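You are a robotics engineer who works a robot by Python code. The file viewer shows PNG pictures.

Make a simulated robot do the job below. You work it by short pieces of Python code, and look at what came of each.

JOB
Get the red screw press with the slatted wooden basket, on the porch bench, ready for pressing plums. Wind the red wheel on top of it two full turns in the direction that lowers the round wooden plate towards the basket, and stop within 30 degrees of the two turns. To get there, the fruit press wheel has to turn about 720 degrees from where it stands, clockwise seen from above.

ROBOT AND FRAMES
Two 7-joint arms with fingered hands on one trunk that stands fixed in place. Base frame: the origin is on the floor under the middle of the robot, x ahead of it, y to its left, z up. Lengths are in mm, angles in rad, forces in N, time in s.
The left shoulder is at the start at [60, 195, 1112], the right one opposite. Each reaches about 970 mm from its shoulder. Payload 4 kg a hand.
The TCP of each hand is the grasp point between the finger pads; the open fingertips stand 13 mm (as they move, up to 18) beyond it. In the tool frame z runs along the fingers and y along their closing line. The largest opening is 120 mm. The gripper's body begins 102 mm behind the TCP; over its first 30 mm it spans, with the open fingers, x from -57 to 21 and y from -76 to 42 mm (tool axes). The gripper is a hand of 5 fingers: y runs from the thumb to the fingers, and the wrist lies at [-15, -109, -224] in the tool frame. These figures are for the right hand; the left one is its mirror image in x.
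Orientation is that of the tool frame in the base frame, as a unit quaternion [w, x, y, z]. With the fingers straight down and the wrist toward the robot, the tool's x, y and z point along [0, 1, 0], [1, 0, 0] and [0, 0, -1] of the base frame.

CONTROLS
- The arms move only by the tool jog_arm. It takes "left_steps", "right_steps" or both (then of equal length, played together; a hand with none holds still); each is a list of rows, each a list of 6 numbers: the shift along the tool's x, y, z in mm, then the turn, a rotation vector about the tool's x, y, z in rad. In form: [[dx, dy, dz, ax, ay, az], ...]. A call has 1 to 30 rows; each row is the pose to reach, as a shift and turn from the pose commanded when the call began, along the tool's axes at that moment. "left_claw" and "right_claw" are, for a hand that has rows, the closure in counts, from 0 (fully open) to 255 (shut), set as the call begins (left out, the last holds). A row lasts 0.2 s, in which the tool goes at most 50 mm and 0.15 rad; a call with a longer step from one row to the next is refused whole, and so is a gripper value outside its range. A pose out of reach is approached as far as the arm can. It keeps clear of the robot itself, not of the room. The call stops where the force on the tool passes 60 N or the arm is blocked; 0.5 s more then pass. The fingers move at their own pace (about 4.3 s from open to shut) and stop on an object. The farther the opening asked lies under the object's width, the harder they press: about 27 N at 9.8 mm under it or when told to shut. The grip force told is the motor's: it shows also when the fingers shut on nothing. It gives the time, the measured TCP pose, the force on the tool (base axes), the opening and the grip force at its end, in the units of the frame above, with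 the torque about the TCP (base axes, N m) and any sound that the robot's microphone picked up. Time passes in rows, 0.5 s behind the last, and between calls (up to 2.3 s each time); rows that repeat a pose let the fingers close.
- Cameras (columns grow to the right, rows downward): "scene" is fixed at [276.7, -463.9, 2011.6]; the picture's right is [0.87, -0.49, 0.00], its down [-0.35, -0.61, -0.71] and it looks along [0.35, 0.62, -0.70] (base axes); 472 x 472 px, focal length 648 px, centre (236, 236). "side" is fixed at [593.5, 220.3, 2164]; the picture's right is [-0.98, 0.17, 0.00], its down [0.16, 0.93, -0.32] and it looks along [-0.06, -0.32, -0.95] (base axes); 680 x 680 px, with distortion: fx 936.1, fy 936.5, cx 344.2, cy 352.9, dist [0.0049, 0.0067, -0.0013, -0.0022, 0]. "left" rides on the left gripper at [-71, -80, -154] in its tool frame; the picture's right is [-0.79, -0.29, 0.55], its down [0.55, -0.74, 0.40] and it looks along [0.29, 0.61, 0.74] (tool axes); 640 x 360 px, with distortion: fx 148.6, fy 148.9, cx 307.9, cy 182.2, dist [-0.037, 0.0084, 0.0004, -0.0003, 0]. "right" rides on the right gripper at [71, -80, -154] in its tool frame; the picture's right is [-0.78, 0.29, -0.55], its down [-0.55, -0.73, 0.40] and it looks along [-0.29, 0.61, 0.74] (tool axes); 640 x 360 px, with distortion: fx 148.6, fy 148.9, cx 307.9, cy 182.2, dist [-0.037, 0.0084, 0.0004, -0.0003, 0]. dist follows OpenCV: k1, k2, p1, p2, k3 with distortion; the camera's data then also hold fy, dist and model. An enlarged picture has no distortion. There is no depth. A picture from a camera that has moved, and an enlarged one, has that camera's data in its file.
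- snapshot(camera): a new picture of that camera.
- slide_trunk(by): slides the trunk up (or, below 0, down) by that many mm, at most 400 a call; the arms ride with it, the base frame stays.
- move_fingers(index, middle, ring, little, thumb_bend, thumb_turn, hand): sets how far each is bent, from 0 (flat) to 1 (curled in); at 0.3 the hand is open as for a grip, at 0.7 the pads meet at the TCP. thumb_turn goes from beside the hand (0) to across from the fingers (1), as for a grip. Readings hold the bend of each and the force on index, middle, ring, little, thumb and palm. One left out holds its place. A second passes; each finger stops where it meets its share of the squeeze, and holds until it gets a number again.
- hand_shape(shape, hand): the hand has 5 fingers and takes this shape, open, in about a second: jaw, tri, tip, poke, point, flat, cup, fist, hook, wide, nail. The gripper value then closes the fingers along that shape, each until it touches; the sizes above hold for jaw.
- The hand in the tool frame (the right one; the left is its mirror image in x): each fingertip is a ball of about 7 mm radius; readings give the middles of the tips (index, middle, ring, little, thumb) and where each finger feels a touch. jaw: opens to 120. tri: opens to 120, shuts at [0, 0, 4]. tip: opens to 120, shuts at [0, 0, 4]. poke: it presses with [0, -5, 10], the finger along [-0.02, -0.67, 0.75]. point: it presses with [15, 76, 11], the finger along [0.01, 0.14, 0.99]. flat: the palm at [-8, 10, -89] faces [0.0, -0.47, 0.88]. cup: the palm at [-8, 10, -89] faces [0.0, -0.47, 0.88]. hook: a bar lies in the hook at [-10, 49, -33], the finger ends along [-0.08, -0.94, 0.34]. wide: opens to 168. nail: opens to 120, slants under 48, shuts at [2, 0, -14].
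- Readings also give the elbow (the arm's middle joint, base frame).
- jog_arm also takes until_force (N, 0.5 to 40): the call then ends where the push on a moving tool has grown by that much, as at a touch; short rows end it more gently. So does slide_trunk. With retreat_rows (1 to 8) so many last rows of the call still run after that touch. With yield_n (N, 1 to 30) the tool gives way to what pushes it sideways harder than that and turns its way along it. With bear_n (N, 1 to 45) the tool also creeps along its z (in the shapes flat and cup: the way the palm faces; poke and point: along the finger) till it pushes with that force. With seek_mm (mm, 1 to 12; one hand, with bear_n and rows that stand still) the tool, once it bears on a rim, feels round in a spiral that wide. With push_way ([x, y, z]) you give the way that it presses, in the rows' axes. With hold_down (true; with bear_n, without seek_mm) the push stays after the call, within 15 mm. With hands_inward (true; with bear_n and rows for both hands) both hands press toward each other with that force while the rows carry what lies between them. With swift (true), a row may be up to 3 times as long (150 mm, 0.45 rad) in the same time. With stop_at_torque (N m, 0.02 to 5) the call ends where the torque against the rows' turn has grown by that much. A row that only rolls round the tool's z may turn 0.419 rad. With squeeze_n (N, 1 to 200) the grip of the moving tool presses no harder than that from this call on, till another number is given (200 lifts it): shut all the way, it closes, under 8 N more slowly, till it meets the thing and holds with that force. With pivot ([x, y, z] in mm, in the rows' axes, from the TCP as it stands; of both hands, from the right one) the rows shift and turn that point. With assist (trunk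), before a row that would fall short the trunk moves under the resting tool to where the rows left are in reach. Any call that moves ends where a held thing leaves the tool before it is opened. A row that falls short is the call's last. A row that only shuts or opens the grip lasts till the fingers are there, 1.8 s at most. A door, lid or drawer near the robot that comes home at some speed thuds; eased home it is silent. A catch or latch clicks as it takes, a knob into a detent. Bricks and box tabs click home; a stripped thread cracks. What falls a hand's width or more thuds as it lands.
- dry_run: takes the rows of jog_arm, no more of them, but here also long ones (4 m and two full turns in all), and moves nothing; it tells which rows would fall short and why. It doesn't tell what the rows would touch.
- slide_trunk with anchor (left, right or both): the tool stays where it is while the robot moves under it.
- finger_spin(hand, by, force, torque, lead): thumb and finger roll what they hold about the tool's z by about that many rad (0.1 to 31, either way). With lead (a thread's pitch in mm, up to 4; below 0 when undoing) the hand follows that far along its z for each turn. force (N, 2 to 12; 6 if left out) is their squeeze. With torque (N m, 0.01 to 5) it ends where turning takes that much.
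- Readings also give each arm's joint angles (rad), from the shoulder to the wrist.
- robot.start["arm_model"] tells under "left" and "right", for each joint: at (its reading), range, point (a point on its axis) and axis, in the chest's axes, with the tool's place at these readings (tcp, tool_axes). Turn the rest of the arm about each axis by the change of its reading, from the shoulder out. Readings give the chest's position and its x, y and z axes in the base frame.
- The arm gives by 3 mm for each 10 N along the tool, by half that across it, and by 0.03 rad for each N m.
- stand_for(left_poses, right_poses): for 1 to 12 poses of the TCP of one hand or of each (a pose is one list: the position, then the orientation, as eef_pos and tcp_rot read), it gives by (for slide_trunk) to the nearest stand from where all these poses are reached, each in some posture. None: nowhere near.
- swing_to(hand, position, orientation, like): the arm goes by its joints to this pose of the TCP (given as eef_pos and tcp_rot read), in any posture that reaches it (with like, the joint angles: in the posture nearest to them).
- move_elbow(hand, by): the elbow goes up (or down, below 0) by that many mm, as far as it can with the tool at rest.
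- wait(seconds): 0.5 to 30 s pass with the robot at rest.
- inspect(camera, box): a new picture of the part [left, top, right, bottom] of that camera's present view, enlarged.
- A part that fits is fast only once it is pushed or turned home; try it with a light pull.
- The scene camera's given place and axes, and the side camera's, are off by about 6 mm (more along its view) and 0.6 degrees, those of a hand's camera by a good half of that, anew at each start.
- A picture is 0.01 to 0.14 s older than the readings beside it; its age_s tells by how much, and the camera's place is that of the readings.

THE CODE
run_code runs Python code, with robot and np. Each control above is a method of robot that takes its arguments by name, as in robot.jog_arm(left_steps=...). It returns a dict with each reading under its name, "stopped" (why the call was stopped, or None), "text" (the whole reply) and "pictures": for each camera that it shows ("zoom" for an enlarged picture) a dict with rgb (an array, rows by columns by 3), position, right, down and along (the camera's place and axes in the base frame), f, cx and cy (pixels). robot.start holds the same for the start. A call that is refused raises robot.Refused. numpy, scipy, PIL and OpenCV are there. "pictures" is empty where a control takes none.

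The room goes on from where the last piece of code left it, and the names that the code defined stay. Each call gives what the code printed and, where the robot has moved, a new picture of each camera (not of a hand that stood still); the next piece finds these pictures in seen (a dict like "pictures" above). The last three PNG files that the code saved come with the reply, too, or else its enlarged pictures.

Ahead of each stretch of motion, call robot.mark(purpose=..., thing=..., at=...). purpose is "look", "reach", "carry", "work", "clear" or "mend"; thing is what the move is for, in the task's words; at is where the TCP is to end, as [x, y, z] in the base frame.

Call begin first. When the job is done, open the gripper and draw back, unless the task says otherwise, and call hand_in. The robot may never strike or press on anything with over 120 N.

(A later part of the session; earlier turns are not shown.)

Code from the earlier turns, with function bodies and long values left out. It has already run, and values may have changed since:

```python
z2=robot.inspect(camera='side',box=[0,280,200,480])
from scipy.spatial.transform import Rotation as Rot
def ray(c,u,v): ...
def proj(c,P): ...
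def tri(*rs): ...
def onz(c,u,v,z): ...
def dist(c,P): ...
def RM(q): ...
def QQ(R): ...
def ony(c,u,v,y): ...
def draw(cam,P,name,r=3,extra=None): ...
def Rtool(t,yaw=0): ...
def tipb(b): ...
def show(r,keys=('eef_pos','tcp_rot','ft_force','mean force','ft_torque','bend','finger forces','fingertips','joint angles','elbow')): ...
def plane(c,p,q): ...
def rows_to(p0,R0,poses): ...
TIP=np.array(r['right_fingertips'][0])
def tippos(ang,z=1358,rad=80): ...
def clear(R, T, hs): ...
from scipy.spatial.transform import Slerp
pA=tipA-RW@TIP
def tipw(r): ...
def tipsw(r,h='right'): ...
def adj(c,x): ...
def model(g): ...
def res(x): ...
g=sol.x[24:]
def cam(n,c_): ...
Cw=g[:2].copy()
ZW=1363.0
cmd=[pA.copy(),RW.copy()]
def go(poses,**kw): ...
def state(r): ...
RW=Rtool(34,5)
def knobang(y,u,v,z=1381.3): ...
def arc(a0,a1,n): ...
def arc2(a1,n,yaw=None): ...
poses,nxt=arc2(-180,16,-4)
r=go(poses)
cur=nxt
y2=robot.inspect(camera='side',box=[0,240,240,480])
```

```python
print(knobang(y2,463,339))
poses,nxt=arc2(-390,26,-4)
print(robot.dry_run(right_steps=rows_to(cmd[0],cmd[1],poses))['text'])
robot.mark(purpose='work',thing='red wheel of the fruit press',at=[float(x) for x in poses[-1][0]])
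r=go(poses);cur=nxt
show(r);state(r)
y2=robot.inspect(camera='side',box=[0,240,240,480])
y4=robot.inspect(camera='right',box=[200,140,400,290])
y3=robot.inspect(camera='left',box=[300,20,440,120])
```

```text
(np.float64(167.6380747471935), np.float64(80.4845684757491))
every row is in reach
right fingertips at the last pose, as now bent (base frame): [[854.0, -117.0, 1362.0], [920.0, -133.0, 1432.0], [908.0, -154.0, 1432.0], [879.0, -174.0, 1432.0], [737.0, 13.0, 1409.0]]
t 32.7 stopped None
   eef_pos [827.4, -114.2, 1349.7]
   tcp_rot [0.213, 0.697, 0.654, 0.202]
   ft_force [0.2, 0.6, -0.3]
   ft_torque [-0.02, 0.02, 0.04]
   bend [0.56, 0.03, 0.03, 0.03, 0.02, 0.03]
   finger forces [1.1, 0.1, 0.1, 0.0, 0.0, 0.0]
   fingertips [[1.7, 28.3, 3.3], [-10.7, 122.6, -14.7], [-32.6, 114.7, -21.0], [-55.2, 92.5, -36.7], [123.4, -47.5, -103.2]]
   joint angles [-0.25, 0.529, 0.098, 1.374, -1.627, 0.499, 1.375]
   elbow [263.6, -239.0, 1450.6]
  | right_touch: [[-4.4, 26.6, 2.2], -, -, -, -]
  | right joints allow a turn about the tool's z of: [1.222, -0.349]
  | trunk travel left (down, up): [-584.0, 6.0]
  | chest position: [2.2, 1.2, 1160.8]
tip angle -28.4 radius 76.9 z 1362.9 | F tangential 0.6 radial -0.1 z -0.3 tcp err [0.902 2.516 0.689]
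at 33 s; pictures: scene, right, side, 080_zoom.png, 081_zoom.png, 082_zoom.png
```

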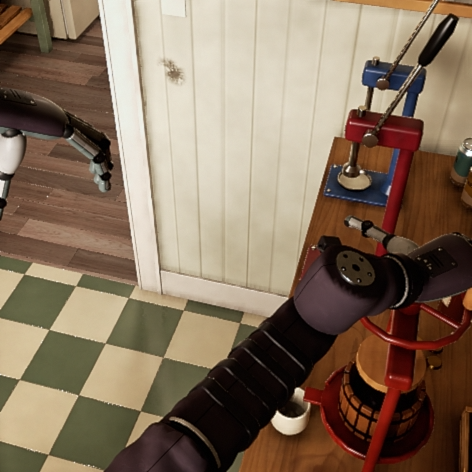

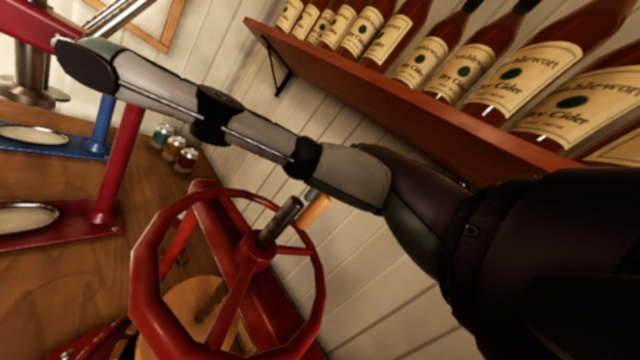

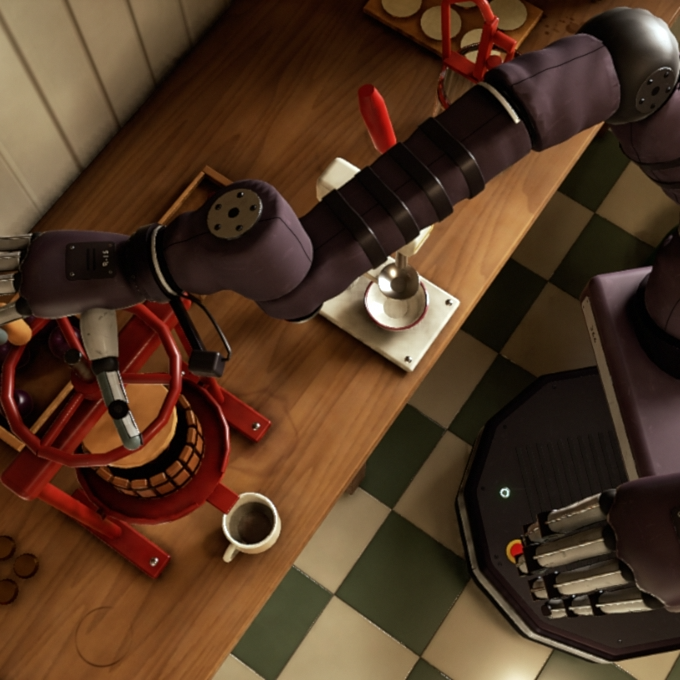

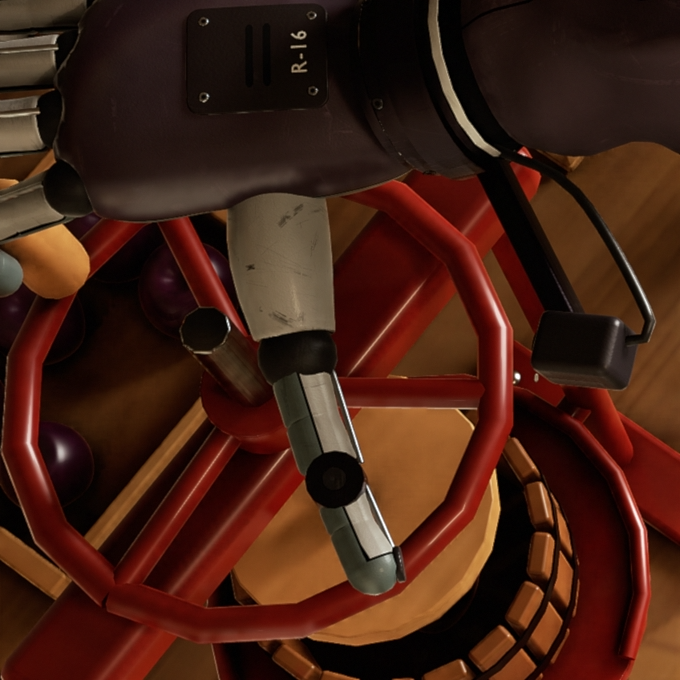

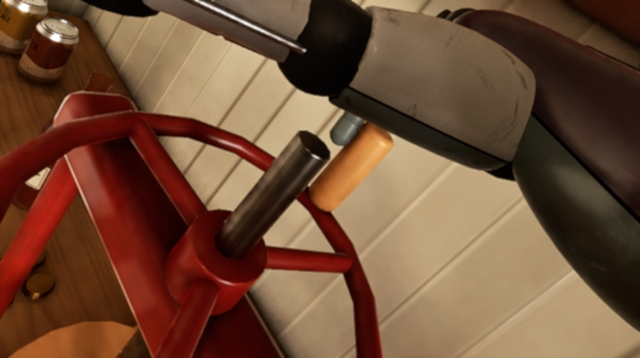

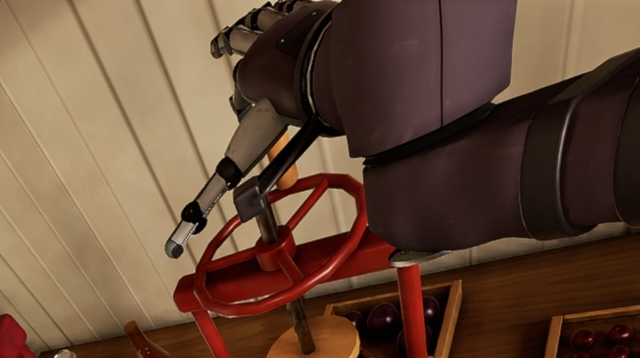

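```python
T1=np.array(r['right_fingertips'][0]);Rm=Rtool(34,-4)
w=np.r_[0.6,np.ones(20),0.8,0.6,0.4,0.2];angs=-390+(-572+390)*np.cumsum(w)/w.sum()
poses=[(tippos(a_,ZW-2,80.5)-Rm@T1,Rm) for a_ in angs]
print(robot.dry_run(right_steps=rows_to(cmd[0],cmd[1],poses))['text'])
robot.mark(purpose='work',thing='red wheel of the fruit press',at=[float(x) for x in poses[-1][0]])
r=go(poses)
show(r);state(r)
y2=robot.inspect(camera='side',box=[0,280,200,480])
y4=robot.inspect(camera='right',box=[200,140,400,290])
```

```text
every row is in reach
right fingertips at the last pose, as now bent (base frame): [[717.0, -34.0, 1361.0], [784.0, -52.0, 1430.0], [773.0, -73.0, 1431.0], [743.0, -93.0, 1431.0], [602.0, 95.0, 1408.0]]
t 38.2 stopped None
   eef_pos [691.7, -34.3, 1348.1]
   tcp_rot [0.212, 0.698, 0.654, 0.202]
   ft_force [-0.9, -1.0, 0.2]
   ft_torque [-0.01, 0.02, -0.02]
   bend [0.56, 0.03, 0.03, 0.03, 0.02, 0.03]
   finger forces [0.9, 0.1, 0.0, 0.0, 0.0, 0.0]
   fingertips [[1.3, 27.5, 4.4], [-10.7, 122.6, -14.7], [-32.6, 114.7, -21.0], [-55.2, 92.5, -36.7], [123.4, -47.5, -103.2]]
   joint angles [-0.37, 0.276, 0.183, 1.831, -1.796, 0.726, 1.691]
   elbow [182.2, -256.3, 1490.1]
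  | right_touch: [[8.2, 43.2, -6.4], -, -, -, -]
  | right joints allow a turn about the tool's z of: [1.92, -0.524]
  | trunk travel left (down, up): [-584.0, 6.0]
  | chest position: [1.7, 0.9, 1160.8]
tip angle 147.8 radius 80.5 z 1359.9 | F tangential 1.3 radial 0.2 z 0.2 tcp err [0.217 0.566 0.189]
at 38 s; pictures: scene, right, side, 086_zoom.png, 087_zoom.png
```

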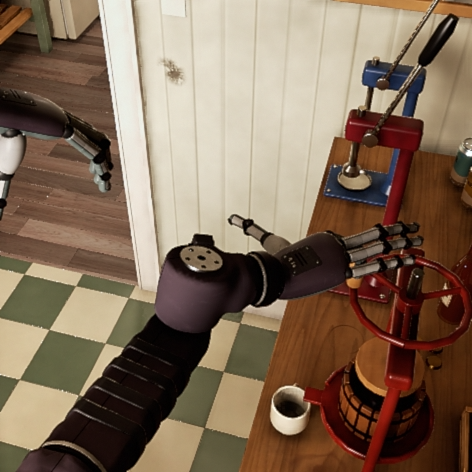

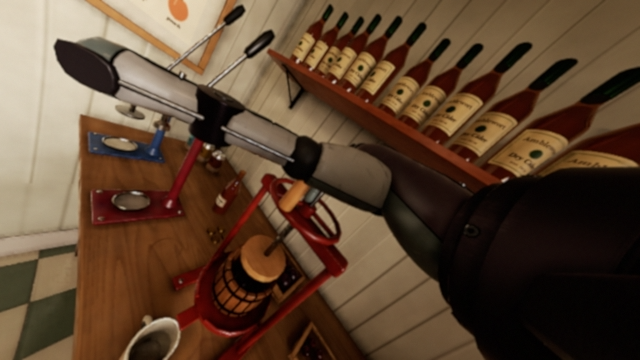

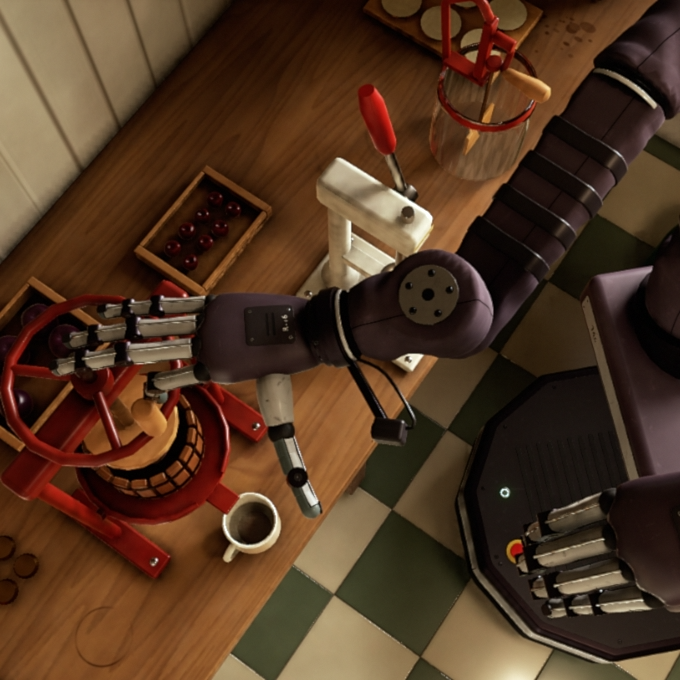

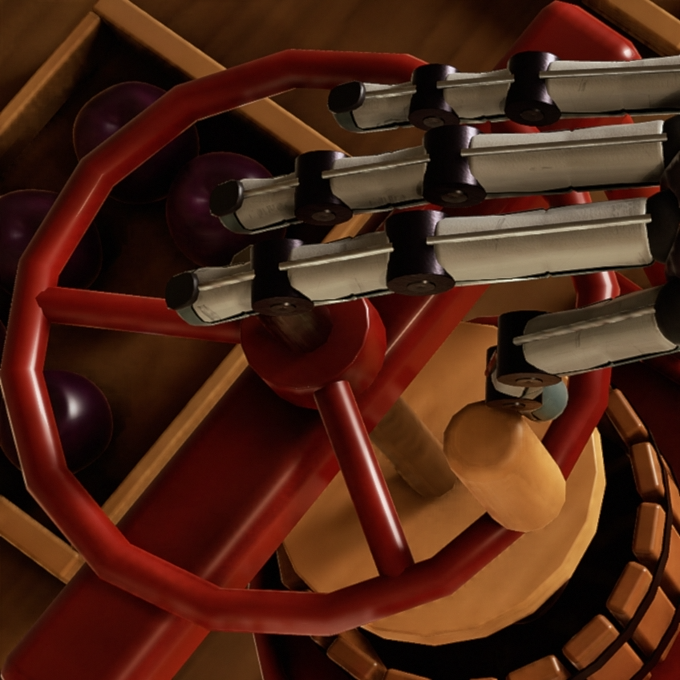

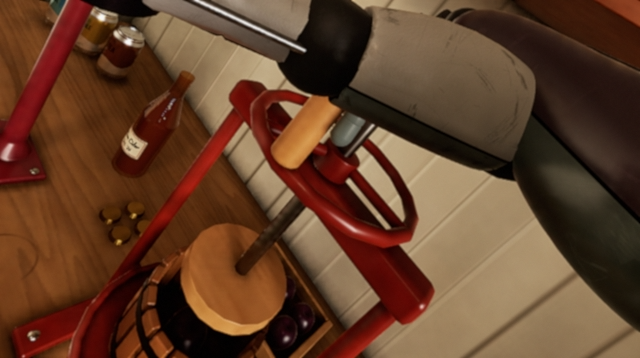

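```python
print(knobang(y2,482,435))
pS,RS=cmd[0].copy(),cmd[1].copy()
pE=np.array([500,-115,1450.]);RE=Rtool(20,-2)
robot.mark(purpose='clear',thing='red wheel of the fruit press',at=[float(x) for x in pE])
poses=[(pS+np.array(d,float),RS) for d in ([-4,-6,2],[-13,-15,12],[-30,-24,30],[-55,-34,50])]
r=go(poses)
print(r['stopped'],r['right_ft_force'])
p1=cmd[0].copy();sl=Slerp([0,1],Rot.from_matrix([RS,RE]))
poses=[(p1+(pE-p1)*np.sin(s*np.pi/2),sl(np.sin(s*np.pi/2)).as_matrix()) for s in np.linspace(0,1,10)[1:]]
dr=robot.dry_run(right_steps=rows_to(cmd[0],cmd[1],poses))['text'];print(dr)
if r['stopped'] is None and dr.startswith('every row'):
    r=go(poses,right_claw=0)
    show(r)
e1=robot.inspect(camera='scene',box=[330,220,472,362])
e2=robot.inspect(camera='side',box=[0,280,200,480])
```

```text
(np.float64(133.93230064687307), np.float64(79.84299608347432))
None [-0.4, -0.2, -0.8]
every row is in reach
right fingertips at the last pose, as now bent (base frame): [[528.0, -114.0, 1456.0], [610.0, -130.0, 1507.0], [600.0, -151.0, 1510.0], [572.0, -172.0, 1517.0], [423.0, 10.0, 1531.0]]
t 42.2 stopped None
   eef_pos [501.2, -114.9, 1450.5]
   tcp_rot [0.124, 0.706, 0.686, 0.121]
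   ft_force [0.4, 0.7, 0.9]
   ft_torque [0.01, 0.01, 0.0]
   bend [0.3, 0.3, 0.3, 0.33, 0.35, 1.0]
   finger forces [0.0, 0.0, 0.0, 0.0, 0.0, 0.1]
   fingertips [[6.7, 66.8, 5.0], [-10.3, 67.0, 4.8], [-27.1, 68.4, 0.2], [-42.6, 65.8, -15.9], [-0.1, -66.7, 1.1]]
   joint angles [-0.476, -0.164, 0.29, 1.831, -0.969, 1.028, 0.949]
   elbow [36.1, -313.4, 1492.9]
  | right joints allow a turn about the tool's z of: [1.396, -2.269]
  | trunk travel left (down, up): [-584.0, 6.0]
  | chest position: [2.1, -0.2, 1161.9]
at 43 s; pictures: scene, right, side, 092_zoom.png, 093_zoom.png
```

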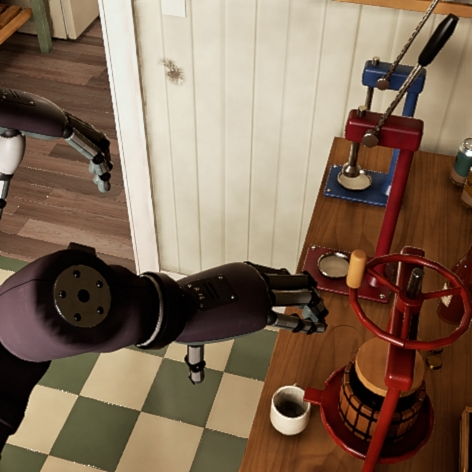

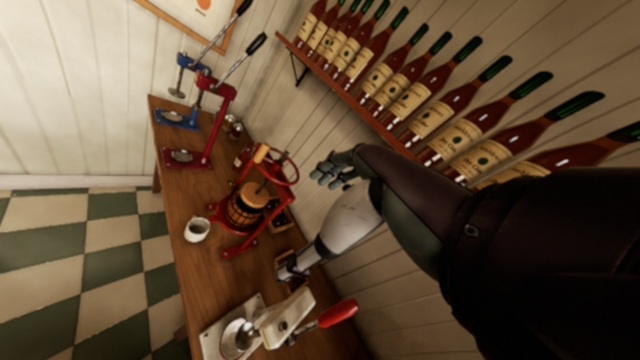

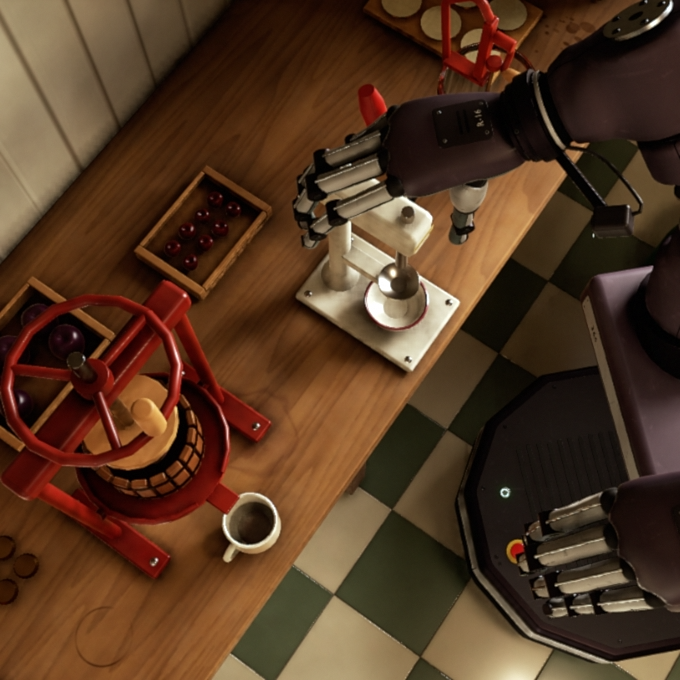

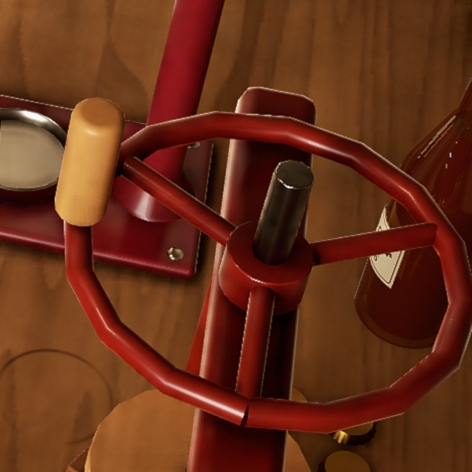

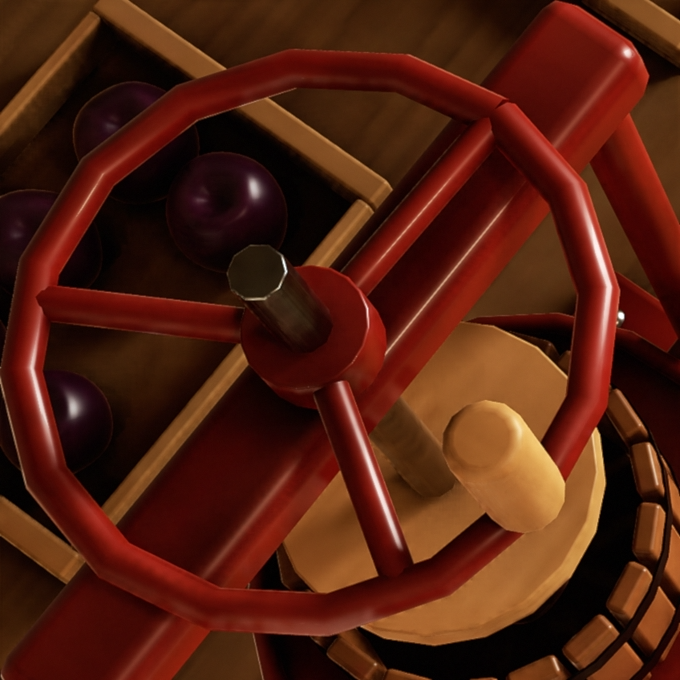

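```python
a_end=knobang(e2,482,435)[0];a_start=knobang(z2,487,428)[0]
print('turned',720+a_start-a_end)
p,e=tri(ray(cam('scene',e1['pictures']['zoom']),294,174),ray(cam('side',e2['pictures']['zoom']),258,272))
print('screw top',p,'down by',g[2]-p[2])
```

```text
turned 721.5464531261028
screw top [ 784.727  -77.566 1370.163] down by 40.171865273306594
at 43 s; pictures: none, as the robot has not moved
```

Request:
hand_in()

```text
Handed in.
```

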